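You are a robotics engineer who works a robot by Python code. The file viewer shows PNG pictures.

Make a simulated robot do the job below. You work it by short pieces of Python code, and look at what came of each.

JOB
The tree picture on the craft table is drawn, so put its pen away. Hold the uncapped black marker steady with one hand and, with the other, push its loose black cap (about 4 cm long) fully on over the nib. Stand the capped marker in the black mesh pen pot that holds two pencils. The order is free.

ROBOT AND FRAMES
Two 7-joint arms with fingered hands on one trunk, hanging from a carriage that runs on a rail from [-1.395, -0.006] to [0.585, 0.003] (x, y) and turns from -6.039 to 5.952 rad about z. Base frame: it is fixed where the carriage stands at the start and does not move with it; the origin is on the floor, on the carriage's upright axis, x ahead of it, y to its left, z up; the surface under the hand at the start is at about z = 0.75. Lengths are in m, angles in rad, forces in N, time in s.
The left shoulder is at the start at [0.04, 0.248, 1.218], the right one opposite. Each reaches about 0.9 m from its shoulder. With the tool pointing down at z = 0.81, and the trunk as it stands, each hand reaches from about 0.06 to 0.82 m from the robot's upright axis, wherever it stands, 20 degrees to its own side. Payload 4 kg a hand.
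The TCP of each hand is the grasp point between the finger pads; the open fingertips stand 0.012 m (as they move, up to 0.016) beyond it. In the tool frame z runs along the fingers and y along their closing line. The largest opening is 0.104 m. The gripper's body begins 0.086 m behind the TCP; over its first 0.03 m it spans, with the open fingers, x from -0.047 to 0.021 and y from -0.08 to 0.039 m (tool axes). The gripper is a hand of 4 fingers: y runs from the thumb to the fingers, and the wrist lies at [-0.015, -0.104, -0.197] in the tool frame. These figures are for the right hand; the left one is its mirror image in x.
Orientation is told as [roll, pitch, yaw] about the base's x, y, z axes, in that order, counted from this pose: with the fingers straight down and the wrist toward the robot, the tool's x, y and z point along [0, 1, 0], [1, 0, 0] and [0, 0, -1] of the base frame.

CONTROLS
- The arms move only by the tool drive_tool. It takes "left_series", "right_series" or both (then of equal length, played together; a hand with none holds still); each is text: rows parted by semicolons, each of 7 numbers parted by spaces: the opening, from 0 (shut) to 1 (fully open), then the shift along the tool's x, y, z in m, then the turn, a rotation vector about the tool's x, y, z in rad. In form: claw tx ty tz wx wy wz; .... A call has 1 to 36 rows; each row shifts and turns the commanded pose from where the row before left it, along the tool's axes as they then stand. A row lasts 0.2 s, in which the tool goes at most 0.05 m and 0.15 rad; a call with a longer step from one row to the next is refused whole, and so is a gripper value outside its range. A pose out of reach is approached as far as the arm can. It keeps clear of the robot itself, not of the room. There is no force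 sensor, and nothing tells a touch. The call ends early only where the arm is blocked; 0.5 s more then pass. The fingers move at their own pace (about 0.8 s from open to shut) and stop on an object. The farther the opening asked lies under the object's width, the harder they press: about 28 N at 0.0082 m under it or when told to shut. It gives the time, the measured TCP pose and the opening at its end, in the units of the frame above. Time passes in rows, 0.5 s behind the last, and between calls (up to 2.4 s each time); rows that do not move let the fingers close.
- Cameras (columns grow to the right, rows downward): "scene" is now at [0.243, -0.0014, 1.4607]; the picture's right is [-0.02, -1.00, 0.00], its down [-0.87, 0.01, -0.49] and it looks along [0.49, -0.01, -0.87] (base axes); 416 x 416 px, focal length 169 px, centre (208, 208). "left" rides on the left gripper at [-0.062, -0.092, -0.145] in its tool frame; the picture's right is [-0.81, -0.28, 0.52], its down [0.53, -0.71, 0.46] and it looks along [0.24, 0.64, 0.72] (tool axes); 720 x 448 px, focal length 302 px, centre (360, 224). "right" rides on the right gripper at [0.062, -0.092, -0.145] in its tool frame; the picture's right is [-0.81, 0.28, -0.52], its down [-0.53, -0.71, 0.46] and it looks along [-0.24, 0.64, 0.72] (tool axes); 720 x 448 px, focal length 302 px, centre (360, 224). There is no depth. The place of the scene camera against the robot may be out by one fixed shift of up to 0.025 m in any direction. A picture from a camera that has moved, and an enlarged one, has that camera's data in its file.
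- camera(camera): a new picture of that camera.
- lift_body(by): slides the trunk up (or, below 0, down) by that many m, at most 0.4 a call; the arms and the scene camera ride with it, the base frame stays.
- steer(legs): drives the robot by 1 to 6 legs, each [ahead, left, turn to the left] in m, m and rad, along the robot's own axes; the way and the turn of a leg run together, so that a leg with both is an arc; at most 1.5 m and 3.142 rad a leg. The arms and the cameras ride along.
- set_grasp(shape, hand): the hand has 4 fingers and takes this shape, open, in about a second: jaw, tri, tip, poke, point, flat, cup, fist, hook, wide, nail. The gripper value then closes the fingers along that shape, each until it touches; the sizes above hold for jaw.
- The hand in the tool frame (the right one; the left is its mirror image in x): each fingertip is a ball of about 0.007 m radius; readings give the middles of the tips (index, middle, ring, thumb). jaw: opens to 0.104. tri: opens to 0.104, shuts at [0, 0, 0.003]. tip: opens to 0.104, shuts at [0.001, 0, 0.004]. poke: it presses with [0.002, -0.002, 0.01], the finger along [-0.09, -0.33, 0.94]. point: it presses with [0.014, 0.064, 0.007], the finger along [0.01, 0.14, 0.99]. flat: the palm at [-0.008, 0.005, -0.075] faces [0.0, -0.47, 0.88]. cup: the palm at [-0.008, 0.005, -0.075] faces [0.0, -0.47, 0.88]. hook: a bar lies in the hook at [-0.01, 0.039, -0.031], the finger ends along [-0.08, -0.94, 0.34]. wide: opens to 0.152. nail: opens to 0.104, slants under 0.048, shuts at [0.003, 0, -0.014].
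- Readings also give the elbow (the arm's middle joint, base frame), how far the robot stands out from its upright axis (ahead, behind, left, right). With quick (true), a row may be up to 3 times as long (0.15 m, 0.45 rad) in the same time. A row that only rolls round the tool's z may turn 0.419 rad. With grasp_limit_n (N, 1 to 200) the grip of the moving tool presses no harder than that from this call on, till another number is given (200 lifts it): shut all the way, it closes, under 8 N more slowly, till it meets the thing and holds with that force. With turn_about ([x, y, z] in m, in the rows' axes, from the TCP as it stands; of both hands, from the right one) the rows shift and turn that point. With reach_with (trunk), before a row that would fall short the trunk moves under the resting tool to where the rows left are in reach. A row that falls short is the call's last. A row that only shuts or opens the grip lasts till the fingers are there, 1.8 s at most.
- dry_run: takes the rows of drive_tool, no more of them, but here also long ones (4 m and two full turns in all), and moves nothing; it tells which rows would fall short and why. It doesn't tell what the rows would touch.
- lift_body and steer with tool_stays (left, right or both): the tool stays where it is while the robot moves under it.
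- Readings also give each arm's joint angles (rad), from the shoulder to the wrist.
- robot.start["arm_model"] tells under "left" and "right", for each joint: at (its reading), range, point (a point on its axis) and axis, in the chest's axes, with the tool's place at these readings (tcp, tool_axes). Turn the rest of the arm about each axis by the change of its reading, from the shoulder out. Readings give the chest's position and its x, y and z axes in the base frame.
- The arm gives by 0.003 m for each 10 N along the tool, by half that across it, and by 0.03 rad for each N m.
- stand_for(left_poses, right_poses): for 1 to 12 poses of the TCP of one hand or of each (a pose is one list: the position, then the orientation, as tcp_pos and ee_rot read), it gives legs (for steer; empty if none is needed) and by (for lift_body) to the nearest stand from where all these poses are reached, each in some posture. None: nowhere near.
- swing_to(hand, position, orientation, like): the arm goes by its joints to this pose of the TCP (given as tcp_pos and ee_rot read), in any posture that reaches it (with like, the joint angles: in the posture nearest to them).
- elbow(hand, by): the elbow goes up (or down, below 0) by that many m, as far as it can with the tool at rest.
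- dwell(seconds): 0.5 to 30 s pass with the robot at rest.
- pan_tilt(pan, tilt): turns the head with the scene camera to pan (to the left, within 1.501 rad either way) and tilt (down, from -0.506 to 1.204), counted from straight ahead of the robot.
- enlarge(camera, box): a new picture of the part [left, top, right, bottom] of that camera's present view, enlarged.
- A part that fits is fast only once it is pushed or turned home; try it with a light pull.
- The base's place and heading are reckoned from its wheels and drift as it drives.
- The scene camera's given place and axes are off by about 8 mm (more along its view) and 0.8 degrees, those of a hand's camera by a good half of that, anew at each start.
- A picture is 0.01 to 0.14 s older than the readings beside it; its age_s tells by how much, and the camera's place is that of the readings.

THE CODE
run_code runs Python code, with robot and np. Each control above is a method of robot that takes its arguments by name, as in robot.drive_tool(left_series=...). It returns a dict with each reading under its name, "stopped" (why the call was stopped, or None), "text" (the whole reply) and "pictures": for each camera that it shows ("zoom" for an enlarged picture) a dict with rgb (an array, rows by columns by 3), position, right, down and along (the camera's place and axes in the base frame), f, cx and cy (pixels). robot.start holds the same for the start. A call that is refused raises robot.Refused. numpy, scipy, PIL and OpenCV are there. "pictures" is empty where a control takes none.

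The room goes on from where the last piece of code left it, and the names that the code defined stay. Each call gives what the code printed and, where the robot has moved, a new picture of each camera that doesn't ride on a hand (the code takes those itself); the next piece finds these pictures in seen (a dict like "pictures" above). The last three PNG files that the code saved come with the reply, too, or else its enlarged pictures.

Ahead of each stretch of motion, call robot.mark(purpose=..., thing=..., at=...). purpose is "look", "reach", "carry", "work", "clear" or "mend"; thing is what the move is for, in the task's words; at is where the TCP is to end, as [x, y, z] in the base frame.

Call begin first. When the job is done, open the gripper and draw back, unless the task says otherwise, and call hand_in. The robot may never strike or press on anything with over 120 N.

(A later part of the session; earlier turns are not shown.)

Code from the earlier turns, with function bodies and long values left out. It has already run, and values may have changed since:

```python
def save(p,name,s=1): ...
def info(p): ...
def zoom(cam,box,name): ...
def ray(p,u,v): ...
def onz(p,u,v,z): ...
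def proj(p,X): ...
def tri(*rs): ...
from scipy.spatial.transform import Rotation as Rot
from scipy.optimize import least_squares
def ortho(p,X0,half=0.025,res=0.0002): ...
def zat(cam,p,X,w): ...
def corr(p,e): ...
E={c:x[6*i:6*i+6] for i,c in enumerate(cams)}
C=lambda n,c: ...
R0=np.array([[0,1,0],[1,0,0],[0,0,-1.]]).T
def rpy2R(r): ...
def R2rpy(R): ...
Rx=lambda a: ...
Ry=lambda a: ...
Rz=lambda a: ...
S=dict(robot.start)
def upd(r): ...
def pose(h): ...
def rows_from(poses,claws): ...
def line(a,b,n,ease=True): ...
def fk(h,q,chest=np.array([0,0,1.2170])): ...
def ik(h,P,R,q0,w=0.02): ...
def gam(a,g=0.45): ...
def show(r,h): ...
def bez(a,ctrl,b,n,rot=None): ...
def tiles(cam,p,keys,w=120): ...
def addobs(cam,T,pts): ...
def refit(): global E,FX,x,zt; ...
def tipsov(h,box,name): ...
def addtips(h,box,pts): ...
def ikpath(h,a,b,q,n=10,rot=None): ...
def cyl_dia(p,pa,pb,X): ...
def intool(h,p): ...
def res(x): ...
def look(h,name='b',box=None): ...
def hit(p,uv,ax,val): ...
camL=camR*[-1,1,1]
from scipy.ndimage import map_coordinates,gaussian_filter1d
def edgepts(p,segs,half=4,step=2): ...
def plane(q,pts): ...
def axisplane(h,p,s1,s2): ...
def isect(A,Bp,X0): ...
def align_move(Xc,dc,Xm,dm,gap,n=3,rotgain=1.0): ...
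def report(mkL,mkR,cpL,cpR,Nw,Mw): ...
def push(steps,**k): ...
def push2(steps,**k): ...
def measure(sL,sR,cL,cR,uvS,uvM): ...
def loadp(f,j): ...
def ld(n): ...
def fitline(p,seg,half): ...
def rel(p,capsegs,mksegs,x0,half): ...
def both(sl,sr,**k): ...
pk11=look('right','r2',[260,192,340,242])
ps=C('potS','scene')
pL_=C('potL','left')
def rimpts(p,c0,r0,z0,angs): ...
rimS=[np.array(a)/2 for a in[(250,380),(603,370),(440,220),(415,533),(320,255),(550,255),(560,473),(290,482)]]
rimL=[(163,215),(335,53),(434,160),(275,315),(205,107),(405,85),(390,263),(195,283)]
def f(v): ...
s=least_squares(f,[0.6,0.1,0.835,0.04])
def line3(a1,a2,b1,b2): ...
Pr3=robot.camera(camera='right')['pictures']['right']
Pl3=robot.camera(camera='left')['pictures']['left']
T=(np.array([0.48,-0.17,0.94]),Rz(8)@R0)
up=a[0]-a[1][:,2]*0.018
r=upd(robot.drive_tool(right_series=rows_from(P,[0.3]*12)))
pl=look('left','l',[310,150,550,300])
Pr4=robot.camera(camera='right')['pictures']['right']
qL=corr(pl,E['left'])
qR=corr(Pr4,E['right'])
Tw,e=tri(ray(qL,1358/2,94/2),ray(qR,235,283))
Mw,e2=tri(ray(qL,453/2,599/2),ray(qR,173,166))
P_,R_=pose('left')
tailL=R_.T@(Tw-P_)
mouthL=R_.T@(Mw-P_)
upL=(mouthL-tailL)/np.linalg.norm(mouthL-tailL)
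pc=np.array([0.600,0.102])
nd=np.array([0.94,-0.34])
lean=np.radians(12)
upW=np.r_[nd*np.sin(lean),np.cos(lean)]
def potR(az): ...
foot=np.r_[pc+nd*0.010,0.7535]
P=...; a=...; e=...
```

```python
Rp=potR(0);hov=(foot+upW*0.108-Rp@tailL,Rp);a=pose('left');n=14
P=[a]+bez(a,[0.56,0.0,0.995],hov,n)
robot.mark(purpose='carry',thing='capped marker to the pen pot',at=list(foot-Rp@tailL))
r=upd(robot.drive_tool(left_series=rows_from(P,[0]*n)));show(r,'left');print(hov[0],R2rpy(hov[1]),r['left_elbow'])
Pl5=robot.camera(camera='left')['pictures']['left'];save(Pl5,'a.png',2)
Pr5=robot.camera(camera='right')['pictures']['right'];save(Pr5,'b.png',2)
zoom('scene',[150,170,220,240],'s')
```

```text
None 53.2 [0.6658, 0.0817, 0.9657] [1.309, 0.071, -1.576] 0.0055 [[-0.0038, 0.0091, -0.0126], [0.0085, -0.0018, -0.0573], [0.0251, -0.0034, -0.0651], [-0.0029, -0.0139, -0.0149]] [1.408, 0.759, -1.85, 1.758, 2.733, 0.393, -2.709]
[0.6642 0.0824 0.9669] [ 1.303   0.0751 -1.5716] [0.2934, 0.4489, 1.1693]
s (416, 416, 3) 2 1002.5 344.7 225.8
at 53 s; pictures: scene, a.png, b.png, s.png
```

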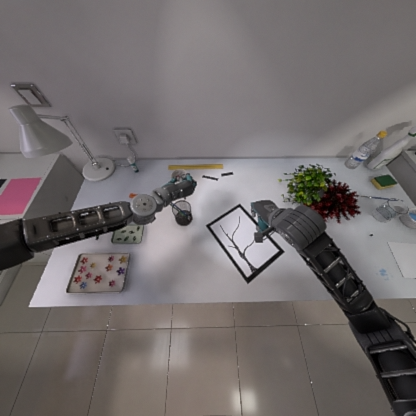

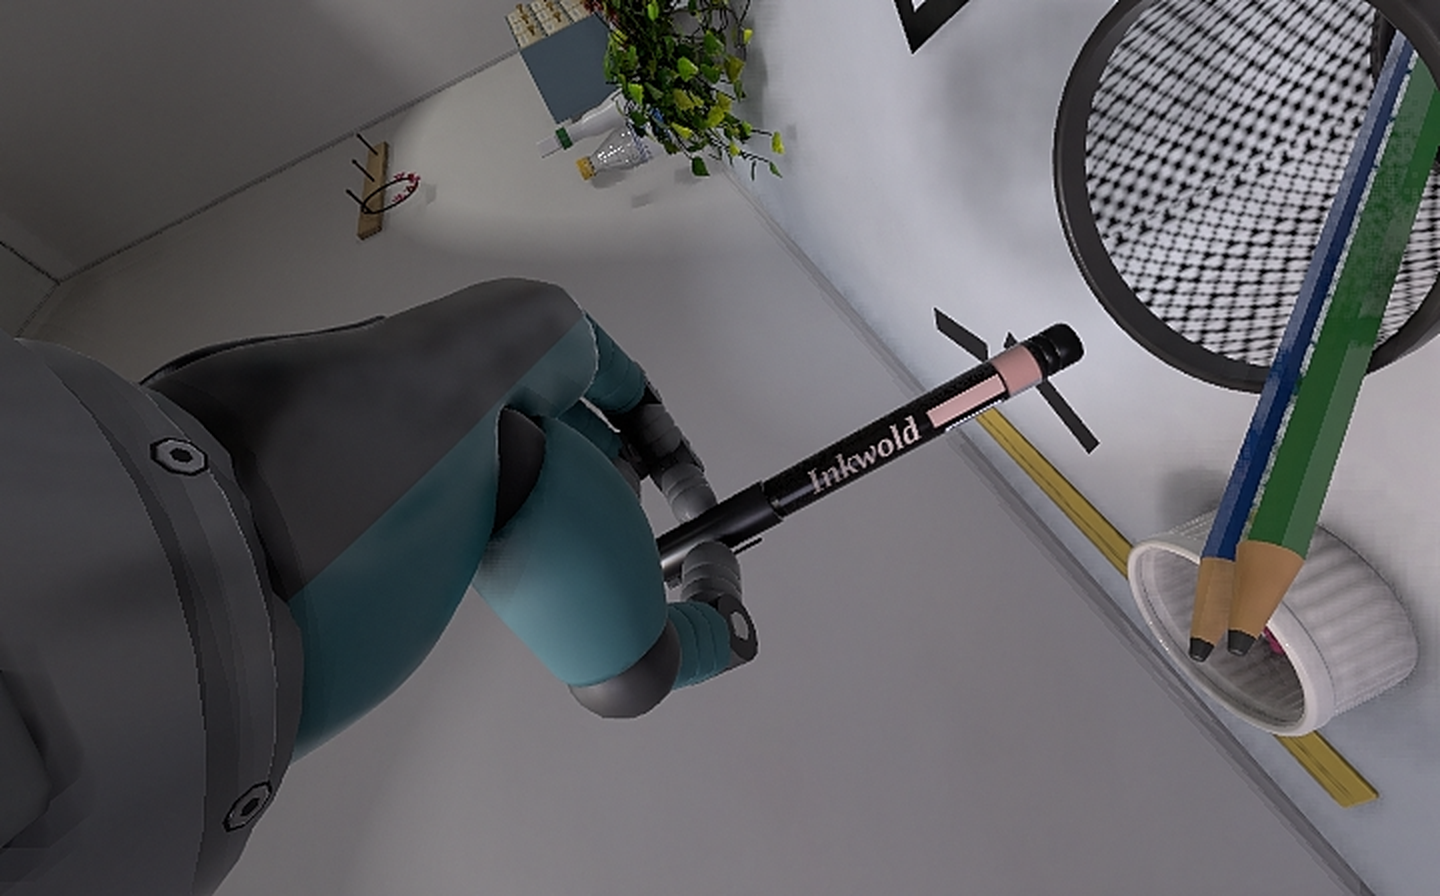

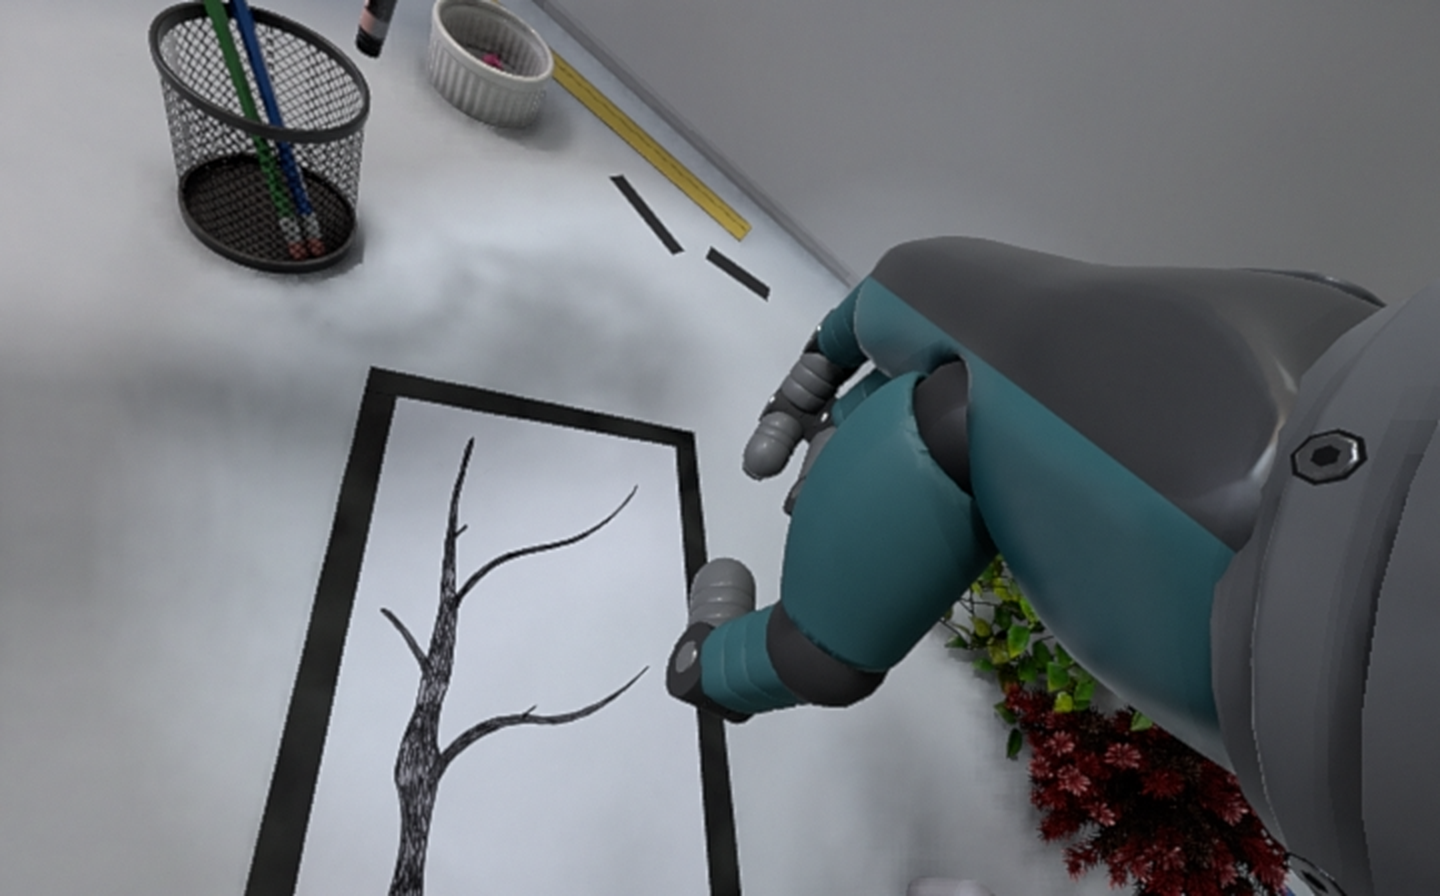

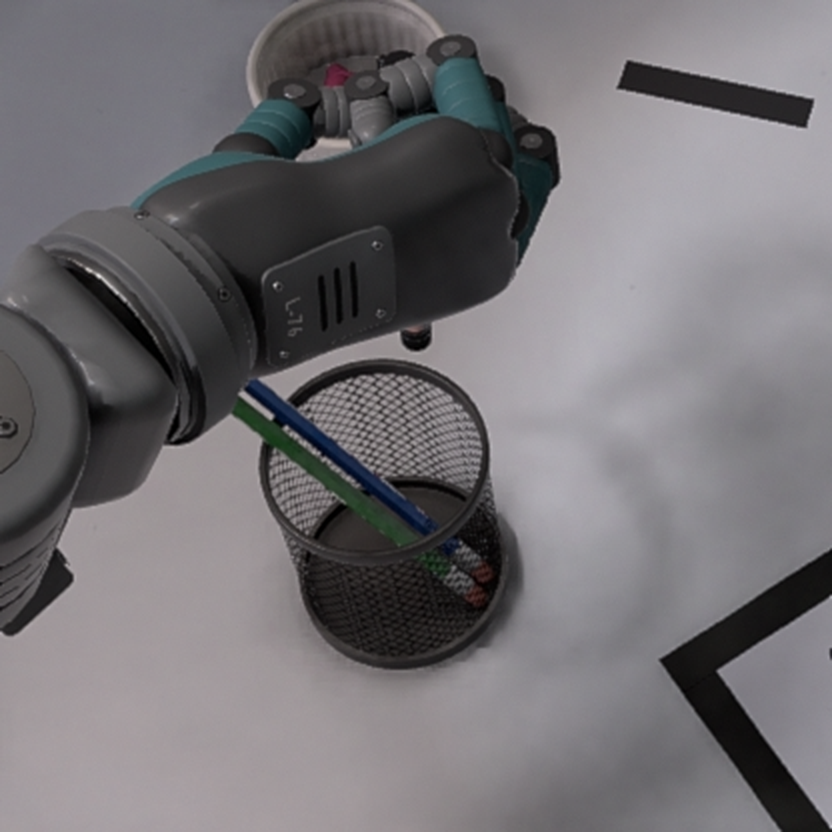

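```python
qL=corr(Pl5,E['left']);qR=corr(Pr5,E['right']);qS=C('s','scene')
h=lambda *a:np.array(a)/2
Tw,e=tri(ray(qL,*h(1074,342)),ray(qR,*h(368,50)),ray(qS,*h(416,338)));print('tail',Tw,e)
print('LR',tri(ray(qL,*h(1074,342)),ray(qR,*h(368,50))),'pred',pose('left')[0]+pose('left')[1]@tailL)
rL=[h(1054,165),h(1075,60),h(1080,270),h(1150,352),h(1250,391),h(1410,355),h(1115,3)]
rR=[h(149,35),h(371,97),h(320,142),h(180,5),h(200,110),h(330,40)]
rS=[h(259,460),h(490,450),h(378,359),h(372,564),h(300,387),h(455,385),h(462,525),h(288,532)]
def f(v,views):return [np.linalg.norm(onz(p,*uv,v[2])[:2]-v[:2])-v[3] for p,U in views for uv in U]
s=least_squares(f,[0.6,0.1,0.835,0.04],args=(((qL,rL),(qR,rR),(qS,rS)),));print('rim',s.x,s.fun.round(4))
print('blue tip',tri(ray(qL,*h(1198,660)),ray(C('potS','scene'),*h(117,162))),'green tip',tri(ray(qL,*h(1238,655)),ray(C('potS','scene'),*h(100,202))))
def ln(vs):
    Nn=[np.cross(ray(p,*a)[1],ray(p,*b)[1]) for p,a,b in vs];Nn=np.array([n_/np.linalg.norm(n_) for n_ in Nn]);d=np.linalg.svd(Nn)[2][-1];d*=np.sign(d[2])
    A=np.vstack([Nn,[0,0,100]]);b=[n_@v[0]['position'] for n_,v in zip(Nn,vs)]+[80];return np.linalg.lstsq(A,b,rcond=None)[0],d
bl=ln([(qL,h(1198,660),h(1400,50)),(qR,h(240,5),h(316,250)),(qS,h(252,385),h(485,574))]);print('blue',bl)
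print('erasers',tri(ray(qR,*h(317,250)),ray(qS,*h(487,576))),tri(ray(qR,*h(298,255)),ray(qS,*h(480,600))))
print('floor ctr',tri(ray(qR,*h(268,210)),ray(qS,*h(402,570))))
```

```text
tail [0.6383 0.0872 0.8584] [np.float64(0.00042250144674871), np.float64(0.0009448430894371322), np.float64(0.0005620298748995775)]
LR (array([0.6378, 0.0873, 0.8584]), [np.float64(0.0006528611922971226), np.float64(0.0006528611922970563)]) pred [0.6328 0.09   0.8577]
rim [0.5953 0.1002 0.8471 0.0422] [ 0.0008 -0.0004  0.0022  0.0021  0.0006 -0.0003 -0.0016 -0.0005 -0.0021
  0.0021 -0.0005  0.0032 -0.     -0.0003 -0.0018 -0.0003 -0.      0.0002
 -0.0019 -0.0004 -0.0009]
blue tip (array([0.6194, 0.1636, 0.9013]), [np.float64(0.00016079924139172428), np.float64(0.0001607992413915438)]) green tip (array([0.6089, 0.1663, 0.9014]), [np.float64(2.8255791893632987e-05), np.float64(2.825579189361098e-05)])
blue (array([0.5963, 0.0925, 0.8   ]), array([0.1828, 0.5646, 0.8048]))
erasers (array([0.5907, 0.0683, 0.7596]), [np.float64(0.000334555682597161), np.float64(0.00033455568259702133)]) (array([0.5804, 0.0707, 0.7594]), [np.float64(0.0003189889146739789), np.float64(0.00031898891467441876)])
floor ctr (array([0.5937, 0.1023, 0.7581]), [np.float64(0.0012715916477444875), np.float64(0.0012715916477445486)])
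at 53 s; pictures: none, as the robot has not moved
```

```python
PL4=(np.array([0.5063,-0.0178,0.8883]),rpy2R([0.449,-1.091,-0.844]));PR3=(np.array([0.4683,-0.08,0.8632]),rpy2R([0.259,-0.006,-0.433]))
cl3=corr(Pl3,E['left']);cr3=corr(Pr3,E['right']);cr4=corr(Pr4,E['right'])
for nm,a,b in(('thIP disc',(371,312),(113,165)),('ixDIP disc',(346,227),(184,119)),('ixPIP disc',(325,191),(168,102))):
    X,e=tri(ray(cl3,*a),ray(cr4,*b));print(nm,PL4[1].T@(X-PL4[0]),e[0])
for nm,a,b in(('thMCP',(417,97),(405,328)),('thenar',(385,82),(440,255)),('thIP',(453,178),(357,310))):
    X,e=tri(ray(cl3,*a),ray(cr3,*b));print(nm,PR3[1].T@(X-PR3[0])*[-1,1,1],e[0],np.linalg.norm(X-cl3['position']))
X,e=tri(ray(cr4,50,97),ray(corr(Pr3,E['right']),240,198));print('ixMCP',PL4[1].T@(X-PL4[0]),e[0],np.linalg.norm(X-cr4['position']))
P_,R_=pose('left');Mw,e=tri(ray(qL,*h(770,498)),(Tw,(P_+R_@np.array([-0.0035,-0.001,-0.0115])-Tw)/np.linalg.norm(P_+R_@np.array([-0.0035,-0.001,-0.0115])-Tw)))
tailL=R_.T@(Tw-P_);mL=R_.T@(Mw-P_);upL=(mL-tailL)/np.linalg.norm(mL-tailL);print(tailL,mL,upL,R_@upL,e)
```

```text
thIP disc [-0.0092 -0.0346 -0.0231] 0.00204695446884461
ixDIP disc [-0.0081  0.0281 -0.0135] 0.0008667589132589548
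ixPIP disc [-0.0108  0.0435 -0.0345] 0.0011561033294972063
thMCP [ 0.0006 -0.0471 -0.0538] 6.665655728485801e-05 0.13729944005682887
thenar [-0.0074 -0.0318 -0.0786] 0.0008794417341518102 0.16302470628727397
thIP [-0.0031 -0.033  -0.0196] 0.0005619988787174728 0.13716473901550683
ixMCP [-0.0136  0.0358 -0.0817] 0.0002641357193135436 0.17985532677210814
[-0.1109  0.0023  0.0012] [-0.0225  0.0006 -0.01  ] [ 0.992 -0.019 -0.125] [ 0.1357 -0.052   0.9894] [np.float64(0.0012419963995845859), np.float64(0.0012419963995846202)]
at 53 s; pictures: none, as the robot has not moved
```

```python
def chain(pts):
    o=[]
    for (a,ra),(b,rb) in zip(pts[:-1],pts[1:]):
        for s_ in np.linspace(0,1,5):o.append((np.array(a)+(np.array(b)-a)*s_,ra+(rb-ra)*s_))
    return o
def hand(op=0.0):
    return chain([((-0.003,-0.0135-op,-0.0145),0.009),((-0.001,-0.034-op,-0.022),0.011),((0.0,-0.046-op/2,-0.054),0.014),((-0.003,-0.032,-0.08),0.021),((0.005,-0.04,-0.12),0.032),((0.015,-0.104,-0.197),0.05)])+\
     chain([((-0.004,0.009+op,-0.013),0.0075),((-0.002,0.028+op,-0.014),0.009),((-0.004,0.0435+op,-0.0345),0.010),((-0.012,0.034,-0.082),0.012),((0.0,-0.01,-0.11),0.024)])+chain([(camL,0.028),((0,-0.07,-0.16),0.02)])
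pc=np.array([0.5955,0.1005]);zr=0.846
pens=[(np.array([0.5907,0.0683,0.7596]),np.array([0.6194,0.1636,0.9013])),(np.array([0.5804,0.0707,0.7594]),np.array([0.6089,0.1663,0.9014]))]
def dseg(X,a,b):
    t=np.clip((X-a)@(b-a)/((b-a)@(b-a)),0,1);return np.linalg.norm(X-a-t*(b-a))
def drim(X):
    r_=np.linalg.norm(X[:2]-pc)-0.0403;dz=X[2]-(zr-0.002)
    return (np.hypot(r_,dz) if dz>0 else abs(r_))-0.002
def mkR_(upW,az):
    zW=np.array([np.cos(np.radians(az)),np.sin(np.radians(az)),0])
    def fr(u,z):z=z-u*(z@u);z/=np.linalg.norm(z);return np.stack([u,np.cross(z,u),z],1)
    return fr(upW,zW)@fr(upL,np.array([0,0,1.])).T
def score(az,pa,ln_,rr=0.028,la=None):
    e_=np.array([np.cos(np.radians(pa)),np.sin(np.radians(pa))]);la=pa if la is None else la
    upW=np.r_[np.array([np.cos(np.radians(la)),np.sin(np.radians(la))])*np.sin(np.radians(ln_)),np.cos(np.radians(ln_))]
    foot=np.r_[pc+e_*rr,zr]-upW*(zr-0.756)/upW[2];Rp=mkR_(upW,az);p_=foot-Rp@tailL
    H=[(p_+Rp@c,r_) for c,r_ in hand(0)+hand(0.005)]
    return (p_,Rp,foot,upW),np.array([min(dseg(X,*pn)-r_-0.0037 for X,r_ in H for pn in pens),min(drim(X)-r_ for X,r_ in H),min(X[2]-r_-0.751 for X,r_ in H),
      min(dseg(foot+upW*s_,*pn) for s_ in np.arange(0,0.13,0.005) for pn in pens)-0.0097])*1000
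for az in(0,20,35,50):
    for pa in(-20,-40):
        for ln_ in(8,12):
            G,sc=score(az,pa,ln_,la=-15);q=np.array(S['left_joint angles']);q,_,e=ikpath('left',pose('left'),G[:2],q,5)
            print(az,pa,ln_,'pencil,rim,table,marker-pencil',sc.round(1),q.round(2),round(e,3))
```

```text
0 -20 8 pencil,rim,table,marker-pencil [-4.   8.6 66.9  7. ] [ 1.06  0.75 -1.69  1.66  2.3   0.39 -2.51] 0.0
0 -20 12 pencil,rim,table,marker-pencil [-3.7  7.  77.   3.5] [ 1.14  0.75 -1.76  1.67  2.48  0.37 -2.59] 0.0
0 -40 8 pencil,rim,table,marker-pencil [ 3.5  8.7 66.9  3. ] [ 1.07  0.74 -1.71  1.67  2.33  0.42 -2.53] 0.0
0 -40 12 pencil,rim,table,marker-pencil [ 3.8  7.1 77.  -1.3] [ 1.15  0.73 -1.78  1.68  2.5   0.4  -2.6 ] 0.0
20 -20 8 pencil,rim,table,marker-pencil [ 4.1  8.  68.2  7. ] [ 1.18  0.6  -1.87  1.69  2.68  0.9  -2.7 ] 0.0
20 -20 12 pencil,rim,table,marker-pencil [ 4.3  6.2 78.8  3.5] [ 1.23  0.59 -1.9   1.7   2.81  0.89 -2.74] 0.0
20 -40 8 pencil,rim,table,marker-pencil [11.2  8.1 68.2  3. ] [ 1.17  0.59 -1.87  1.7   2.69  0.92 -2.71] 0.0
20 -40 12 pencil,rim,table,marker-pencil [12.   6.4 78.8 -1.3] [ 1.23  0.58 -1.9   1.71  2.82  0.91 -2.75] 0.0
35 -20 8 pencil,rim,table,marker-pencil [10.9  7.7 67.3  7. ] [ 1.16  0.46 -1.86  1.63  2.83  1.21 -2.75] 0.0
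35 -20 12 pencil,rim,table,marker-pencil [11.8  5.8 77.4  3.5] [ 1.01  0.49 -1.63  1.63  2.84  1.16 -2.97] 0.003
35 -40 8 pencil,rim,table,marker-pencil [18.6  7.9 67.3  3. ] [ 1.16  0.45 -1.86  1.63  2.84  1.23 -2.75] 0.0
35 -40 12 pencil,rim,table,marker-pencil [19.4  6.1 77.4 -1.3] [ 1.    0.47 -1.62  1.63  2.84  1.17 -2.97] 0.002
50 -20 8 pencil,rim,table,marker-pencil [19.3  7.6 64.8  7. ] [ 1.05  0.32 -1.72  1.48  2.86  1.44 -2.84] 0.0
50 -20 12 pencil,rim,table,marker-pencil [19.9  5.7 73.7  3.5] [ 0.98  0.32 -1.59  1.48  2.86  1.41 -2.98] 0.049
50 -40 8 pencil,rim,table,marker-pencil [27.   7.7 64.8  3. ] [ 1.05  0.3  -1.72  1.48  2.86  1.46 -2.84] 0.0
50 -40 12 pencil,rim,table,marker-pencil [27.4  5.8 73.7 -1.3] [ 0.98  0.31 -1.59  1.48  2.86  1.43 -2.98] 0.049
at 53 s; pictures: none, as the robot has not moved
```

```python
(pE,RE,foot,upW),sc=score(35,-24,9,0.028,-18);print(sc,foot,pE)
a=pose('left');top=(pE+upW*0.100,RE);mid=(pE+upW*0.030,RE)
P=[a]
w=Rot.from_matrix(RE@a[1].T).as_rotvec();t0=a[0]+a[1]@tailL;t1=top[0]+RE@tailL
for s_ in(0.14,0.34,0.56,0.77,0.93,1.0):
    Rr=Rot.from_rotvec(w*s_).as_matrix()@a[1];P.append((t0+(t1-t0)*s_-Rr@tailL,Rr))
P+=line(top,mid,6)
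print(robot.dry_run(left_series=rows_from(P+[(pE,RE)],[0]*30))['text'],t0,t1)
r=upd(robot.drive_tool(left_series=rows_from(P[:7]+[(pE+upW*0.090,RE),(pE+upW*0.080,RE)],[0]*30)));show(r,'left');print(pE+upW*0.08,R2rpy(RE))
Pl6=robot.camera(camera='left')['pictures']['left'];save(Pl6,'a.png',2)
pr=look('right','b',[50,0,250,125])
zoom('scene',[150,170,220,240],'s')
```

```text
[12.9431  7.2772 69.4143  5.6834] [0.6075 0.0935 0.756 ] [0.6341 0.0957 0.8637]
left hand would fall short: row 3, 4, 5 (row 3: joint 3, 5 at its end (1 is at the shoulder); short by 0.003 m and 0.122 rad; another posture of the arm reaches the last pose; with reach_with the robot looks for a place from which the rows are in reach)
left fingertips at the last pose, as now bent (base frame): [[0.626, 0.08, 0.863], [0.588, 0.063, 0.887], [0.586, 0.061, 0.904], [0.612, 0.098, 0.868]] [0.6383 0.0872 0.8584] [0.6224 0.0887 0.8548]
None 54.6 [0.6589, 0.0853, 0.9655] [1.319, 0.102, -1.355] 0.0053 [[-0.0038, 0.0091, -0.0126], [0.0085, -0.0018, -0.0573], [0.025, -0.0043, -0.0661], [-0.0033, -0.0129, -0.0151]] [1.936, 0.339, -2.557, 1.815, 2.862, 0.867, -2.103]
[0.646  0.0918 0.9427] [ 1.3506  0.1445 -0.9641]
b (448, 720, 3) 1 1081.0 1112.6 802.8
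s (416, 416, 3) 2 1002.5 344.7 225.8
at 55 s; pictures: scene, a.png, b.png, s.png
```

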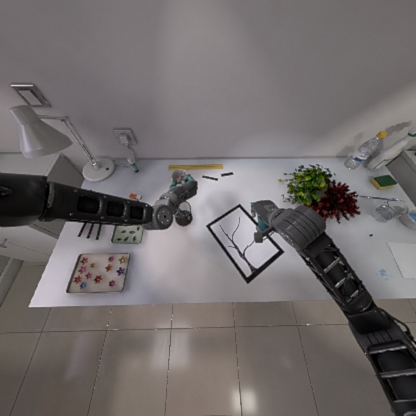

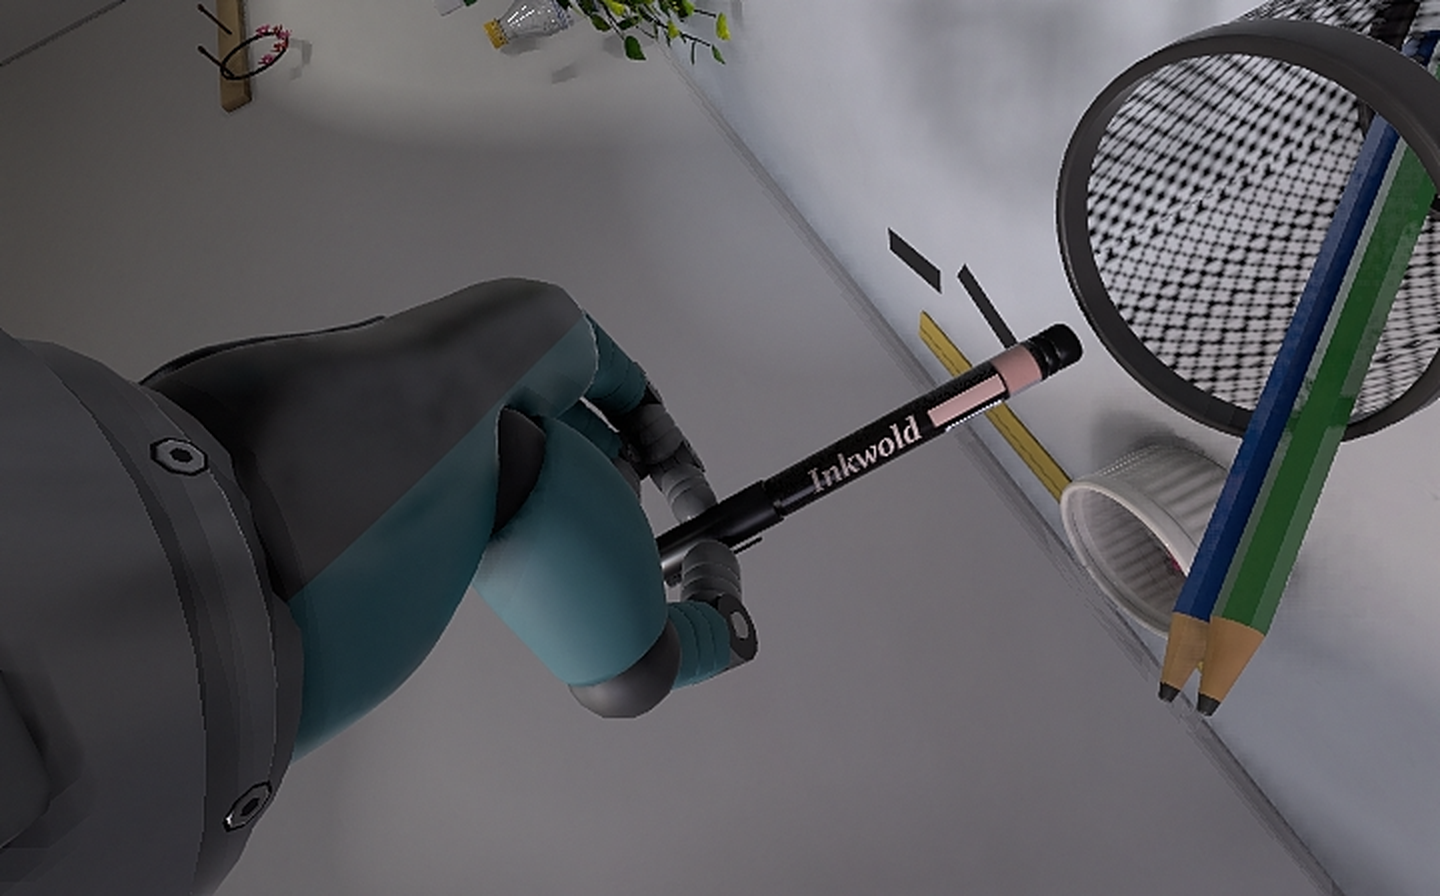

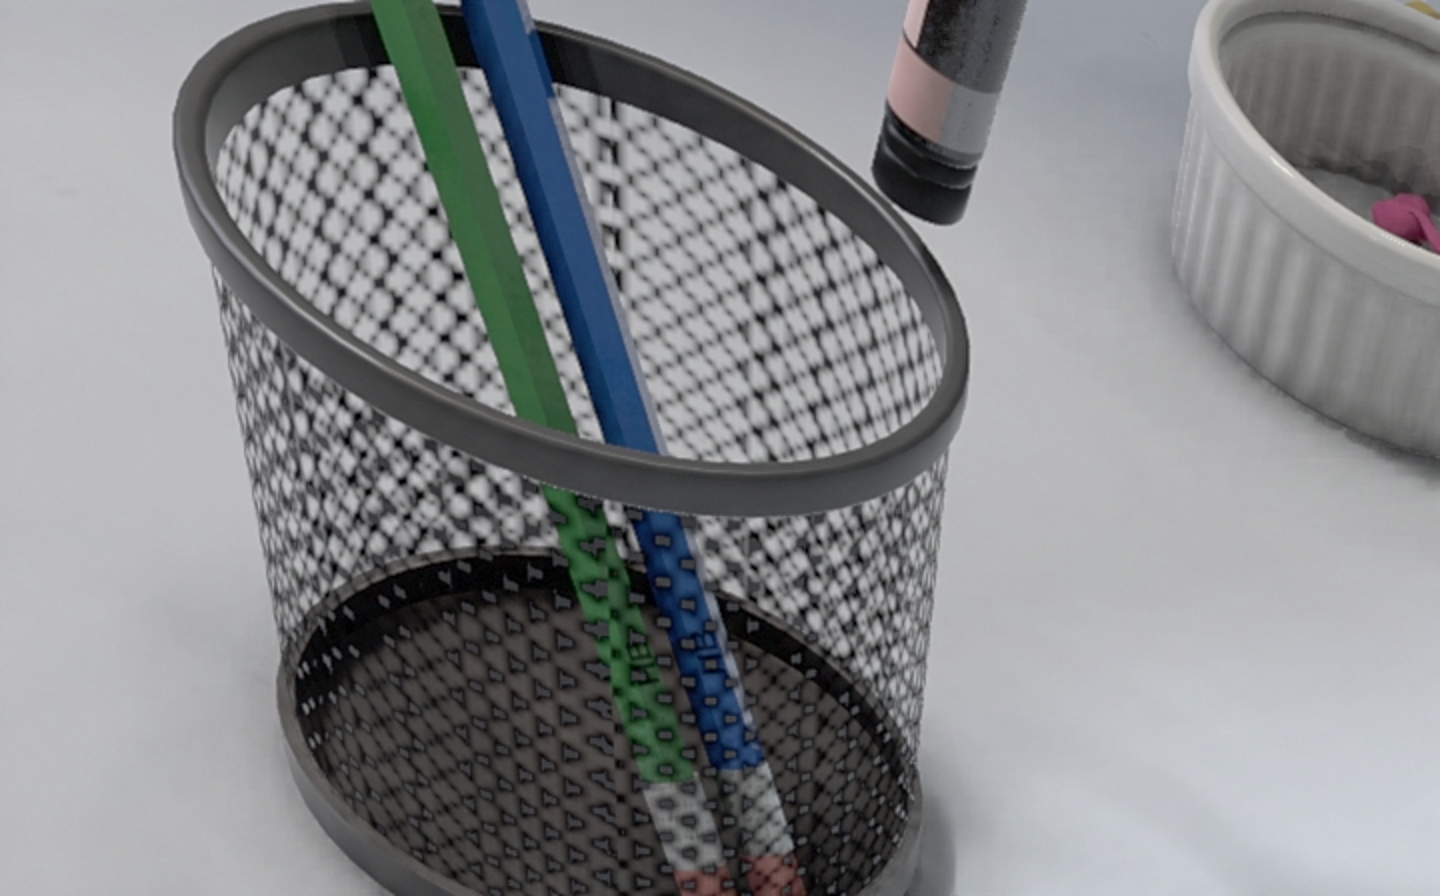

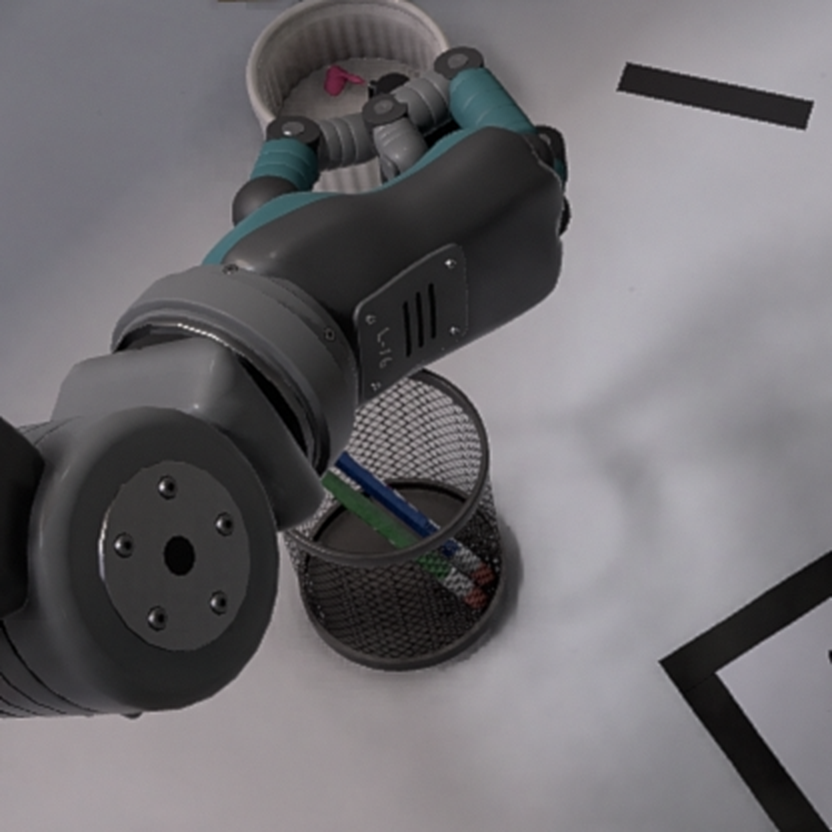

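```python
a=pose('left');t0=a[0]+a[1]@tailL;print(t0,np.degrees(np.arctan2(a[1][1,2],a[1][0,2])),a[1]@upL,S['left_elbow'],S['chest position'])
print('seen tail',tri(ray(corr(Pl6,E['left']),*h(1074,342)),ray(corr(pr,E['right']),*h(921,197))))
def plan(az,pa,ln_,la=-15,rr=0.028):
    (pE,RE,foot,upW),sc=score(az,pa,ln_,rr,la)
    w=Rot.from_matrix(RE@a[1].T).as_rotvec();P=[a]
    T_=[t0+(foot+upW*0.099-t0)*0.45,foot+upW*0.099]+[foot+upW*d for d in(0.088,0.072,0.055,0.04,0.028,0.015,0.006,0)]
    for t,s_ in zip(T_,(0.02,0.05,0.15,0.35,0.6,0.85,1,1,1,1)):
        Rr=Rot.from_rotvec(w*s_).as_matrix()@a[1];P.append((t-Rr@tailL,Rr))
    return P,sc
for az,pa,ln_ in((12,-40,6),(20,-35,7),(25,-32,7),(30,-30,7)):
    P,sc=plan(az,pa,ln_);print(az,pa,ln_,sc.round(1),robot.dry_run(left_series=rows_from(P,[0]*30))['text'].split('\n')[0])
```

```text
[0.6312 0.0881 0.8581] 13.864719122391497 [ 0.1407 -0.0532  0.9886] [0.3393, 0.3379, 1.3082] [0.0004, -0.0006, 1.2192]
seen tail (array([0.6327, 0.0892, 0.8551]), [np.float64(0.00026085447476391685), np.float64(0.00026085447476378436)])
12 -40 6 [ 7.7  8.9 62.6  5.2] every row is in reach
20 -35 7 [ 9.3  8.5 65.4  5.3] every row is in reach
25 -32 7 [10.3  8.4 65.3  6. ] left hand would fall short: row 2 (row 2: joint 5 at its end (1 is at the shoulder); short by 0.004 m and 0.0 rad; another posture of the arm reaches the last pose; with reach_with the robot looks for a place from which the rows are in reach)
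30 -30 7 [12.   8.3 65.1  6.4] left hand would fall short: row 2 (row 2: joint 5 at its end (1 is at the shoulder); short by 0.006 m and 0.017 rad; another posture of the arm reaches the last pose; with reach_with the robot looks for a place from which the rows are in reach)
at 55 s; pictures: scene
```

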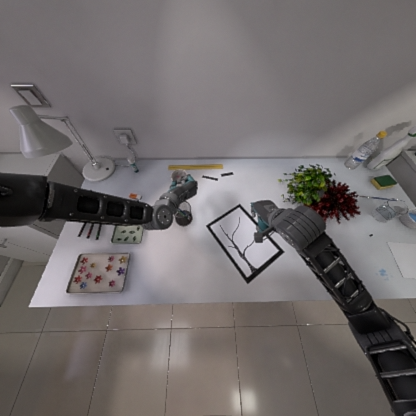

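```python
P,sc=plan(20,-35,7,rr=0.0275)
d=robot.dry_run(left_series=rows_from(P,[0]*30));print(d['text'])
exp=np.array([P[-1][0]+P[-1][1]@np.array(t) for t in S['left_fingertips']]);print(exp)
import ast
got=np.array(ast.literal_eval(d['text'].split('frame): ')[1].split('\n')[0]))
if 'every row is in reach' in d['text'] and np.abs(got-exp).max()<0.0025:
    robot.mark(purpose='carry',thing='capped marker to the pen pot',at=list(P[-1][0]))
    r=upd(robot.drive_tool(left_series=rows_from(P[:6],[0]*30)));show(r,'left');print(P[5][0],R2rpy(P[5][1]),r['text'][-300:])
    Pl7=robot.camera(camera='left')['pictures']['left'];save(Pl7,'a.png',2)
    pr=look('right','b',[50,0,250,125])
```

```text
every row is in reach
left fingertips at the last pose, as now bent (base frame): [[0.621, 0.075, 0.863], [0.58, 0.07, 0.886], [0.576, 0.069, 0.904], [0.612, 0.095, 0.866]]
[[0.6228 0.0758 0.8625]
 [0.5814 0.0704 0.8853]
 [0.5765 0.0696 0.9035]
 [0.6132 0.0955 0.8655]]
None 56.9 [0.6376, 0.0841, 0.9181] [1.339, 0.092, -1.281] 0.0053 [[-0.0038, 0.0091, -0.0126], [0.0085, -0.0018, -0.0573], [0.025, -0.0043, -0.0661], [-0.0033, -0.0129, -0.0151]] [1.569, 0.529, -2.22, 1.799, 2.808, 0.949, -2.468]
[0.6398 0.0854 0.9184] [ 1.3349  0.0946 -1.2776] l's z of: [0.0, -5.061]
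trunk travel left (down, up): [-0.34, 0.423]
robot x, y, heading: [-0.0021, -0.0031, -0.002]
stands out: [0.641, 0.094, 0.47, 0.495]
chest position: [0.0007, 0.0005, 1.2179]
chest axes: [[1.0, 0.0, 0.0], [0.0, 1.0, -0.0001], [0.0, 0.0001, 1.0]]
head pan, tilt: [-0.017, 1.061]
b (448, 720, 3) 1 1081.0 1112.6 802.8
at 57 s; pictures: scene, a.png, b.png
```

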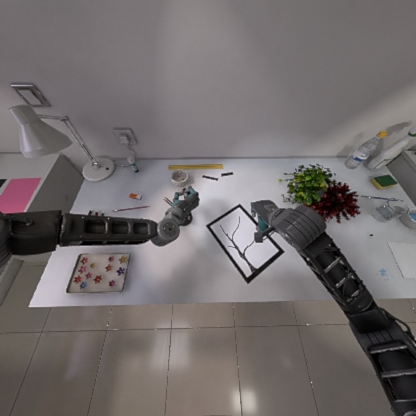

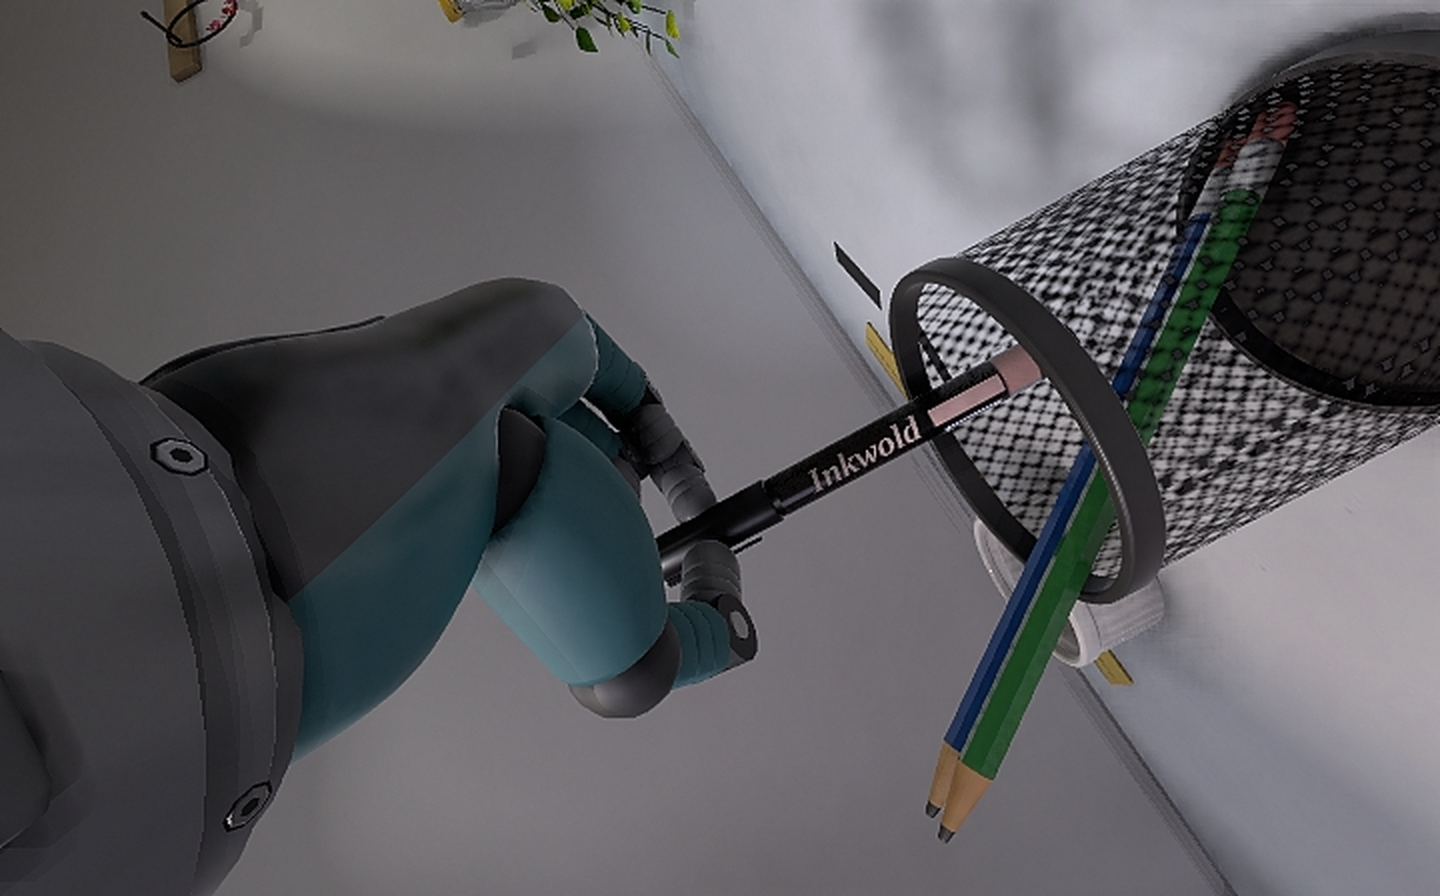

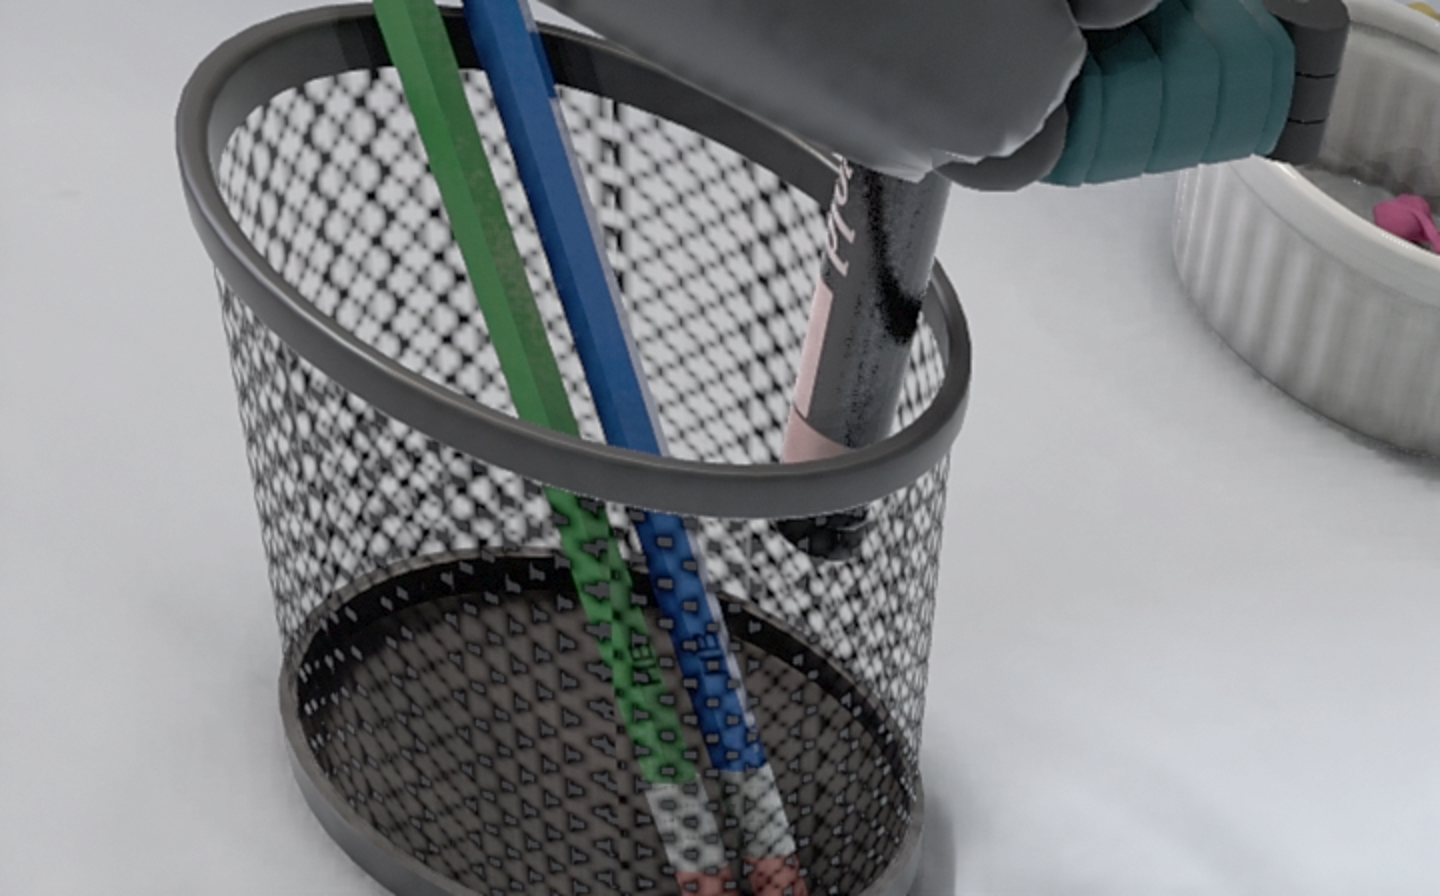

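```python
qL=corr(Pl7,E['left']);qR=corr(pr,E['right'])
mk=ln([(qL,h(770,498),h(1020,370)),(qR,h(893,200),h(833,450))]);print('marker',mk)
a=pose('left');print('pred',a[0]+a[1]@tailL,a[1]@upL)
bl=ln([(qL,h(932,815),h(1203,216)),(qR,h(497,5),h(737,770))]);gr=ln([(qL,h(944,840),h(1243,195)),(qR,h(403,5),h(667,778))]);print(bl,gr)
rL=[h(890,320),h(945,257),h(1000,275),h(1080,345),h(1160,490),h(1160,570),h(1110,603)]
def ll(A,B):
    n_=np.cross(A[1],B[1]);return (A[0]-B[0])@n_/np.linalg.norm(n_)
print('axis distance to blue',ll(mk,bl))
pens=[(l_[0]-l_[1]*0.05,l_[0]+l_[1]*0.128) for l_ in(bl,gr)]
pE,RE=P[-1];H=[(pE+RE@c,r_) for c,r_ in hand(0)+hand(0.005)]
print('hand-pencil',min(dseg(X,*pn)-r_-0.0037 for X,r_ in H for pn in pens),pE+RE@tailL)
print('floor by erasers',tri(ray(qL,*h(1280,108)),ray(corr(Pr5,E['right']),*h(298,255))))
```

```text
marker (array([0.6133, 0.0873, 0.8   ]), array([ 0.1272, -0.0578,  0.9902]))
pred [0.6121 0.0845 0.8101] [ 0.1225 -0.039   0.9917]
(array([0.5984, 0.096 , 0.8   ]), array([0.1756, 0.5593, 0.8102])) (array([0.5896, 0.1002, 0.8   ]), array([0.1569, 0.5498, 0.8204]))
axis distance to blue -0.015658207099522696
hand-pencil 0.010783473381621824 [0.6074 0.0876 0.756 ]
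floor by erasers (array([0.5813, 0.0717, 0.7583]), [np.float64(0.0004819426305849445), np.float64(0.0004819426305848766)])
at 57 s; pictures: none, as the robot has not moved
```

```python
Q=[P[5]]+[(p_+np.array([0.0012,0,0.0005]),R_) for p_,R_ in P[6:]]
rows=rows_from(Q,[0]*10);d=robot.dry_run(left_series=rows);print(d['text'])
if 'every row is in reach' in d['text']:
    r=upd(robot.drive_tool(left_series=rows));show(r,'left');print(Q[-1][0]);a=pose('left');print(a[0]+a[1]@tailL)
    Pl8=robot.camera(camera='left')['pictures']['left'];save(Pl8,'a.png',2)
    pr=look('right','b',[40,0,280,150])
    pl=look('left','l',[430,110,630,235])
```

```text
every row is in reach
left fingertips at the last pose, as now bent (base frame): [[0.623, 0.075, 0.863], [0.581, 0.07, 0.887], [0.577, 0.069, 0.904], [0.614, 0.095, 0.866]]
None 58.4 [0.6331, 0.0868, 0.8672] [1.35, 0.084, -1.229] 0.0054 [[-0.0038, 0.0091, -0.0126], [0.0085, -0.0018, -0.0573], [0.025, -0.0043, -0.0661], [-0.0025, -0.014, -0.0153]] [1.368, 0.52, -2.117, 1.703, 2.716, 0.998, -2.503]
[0.6333 0.0887 0.8646]
[0.609  0.0855 0.7589]
b (448, 720, 3) 1 900.8 957.3 669.0
l (448, 720, 3) 1 1081.0 -249.3 408.6
at 58 s; pictures: scene, a.png, b.png, l.png
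```

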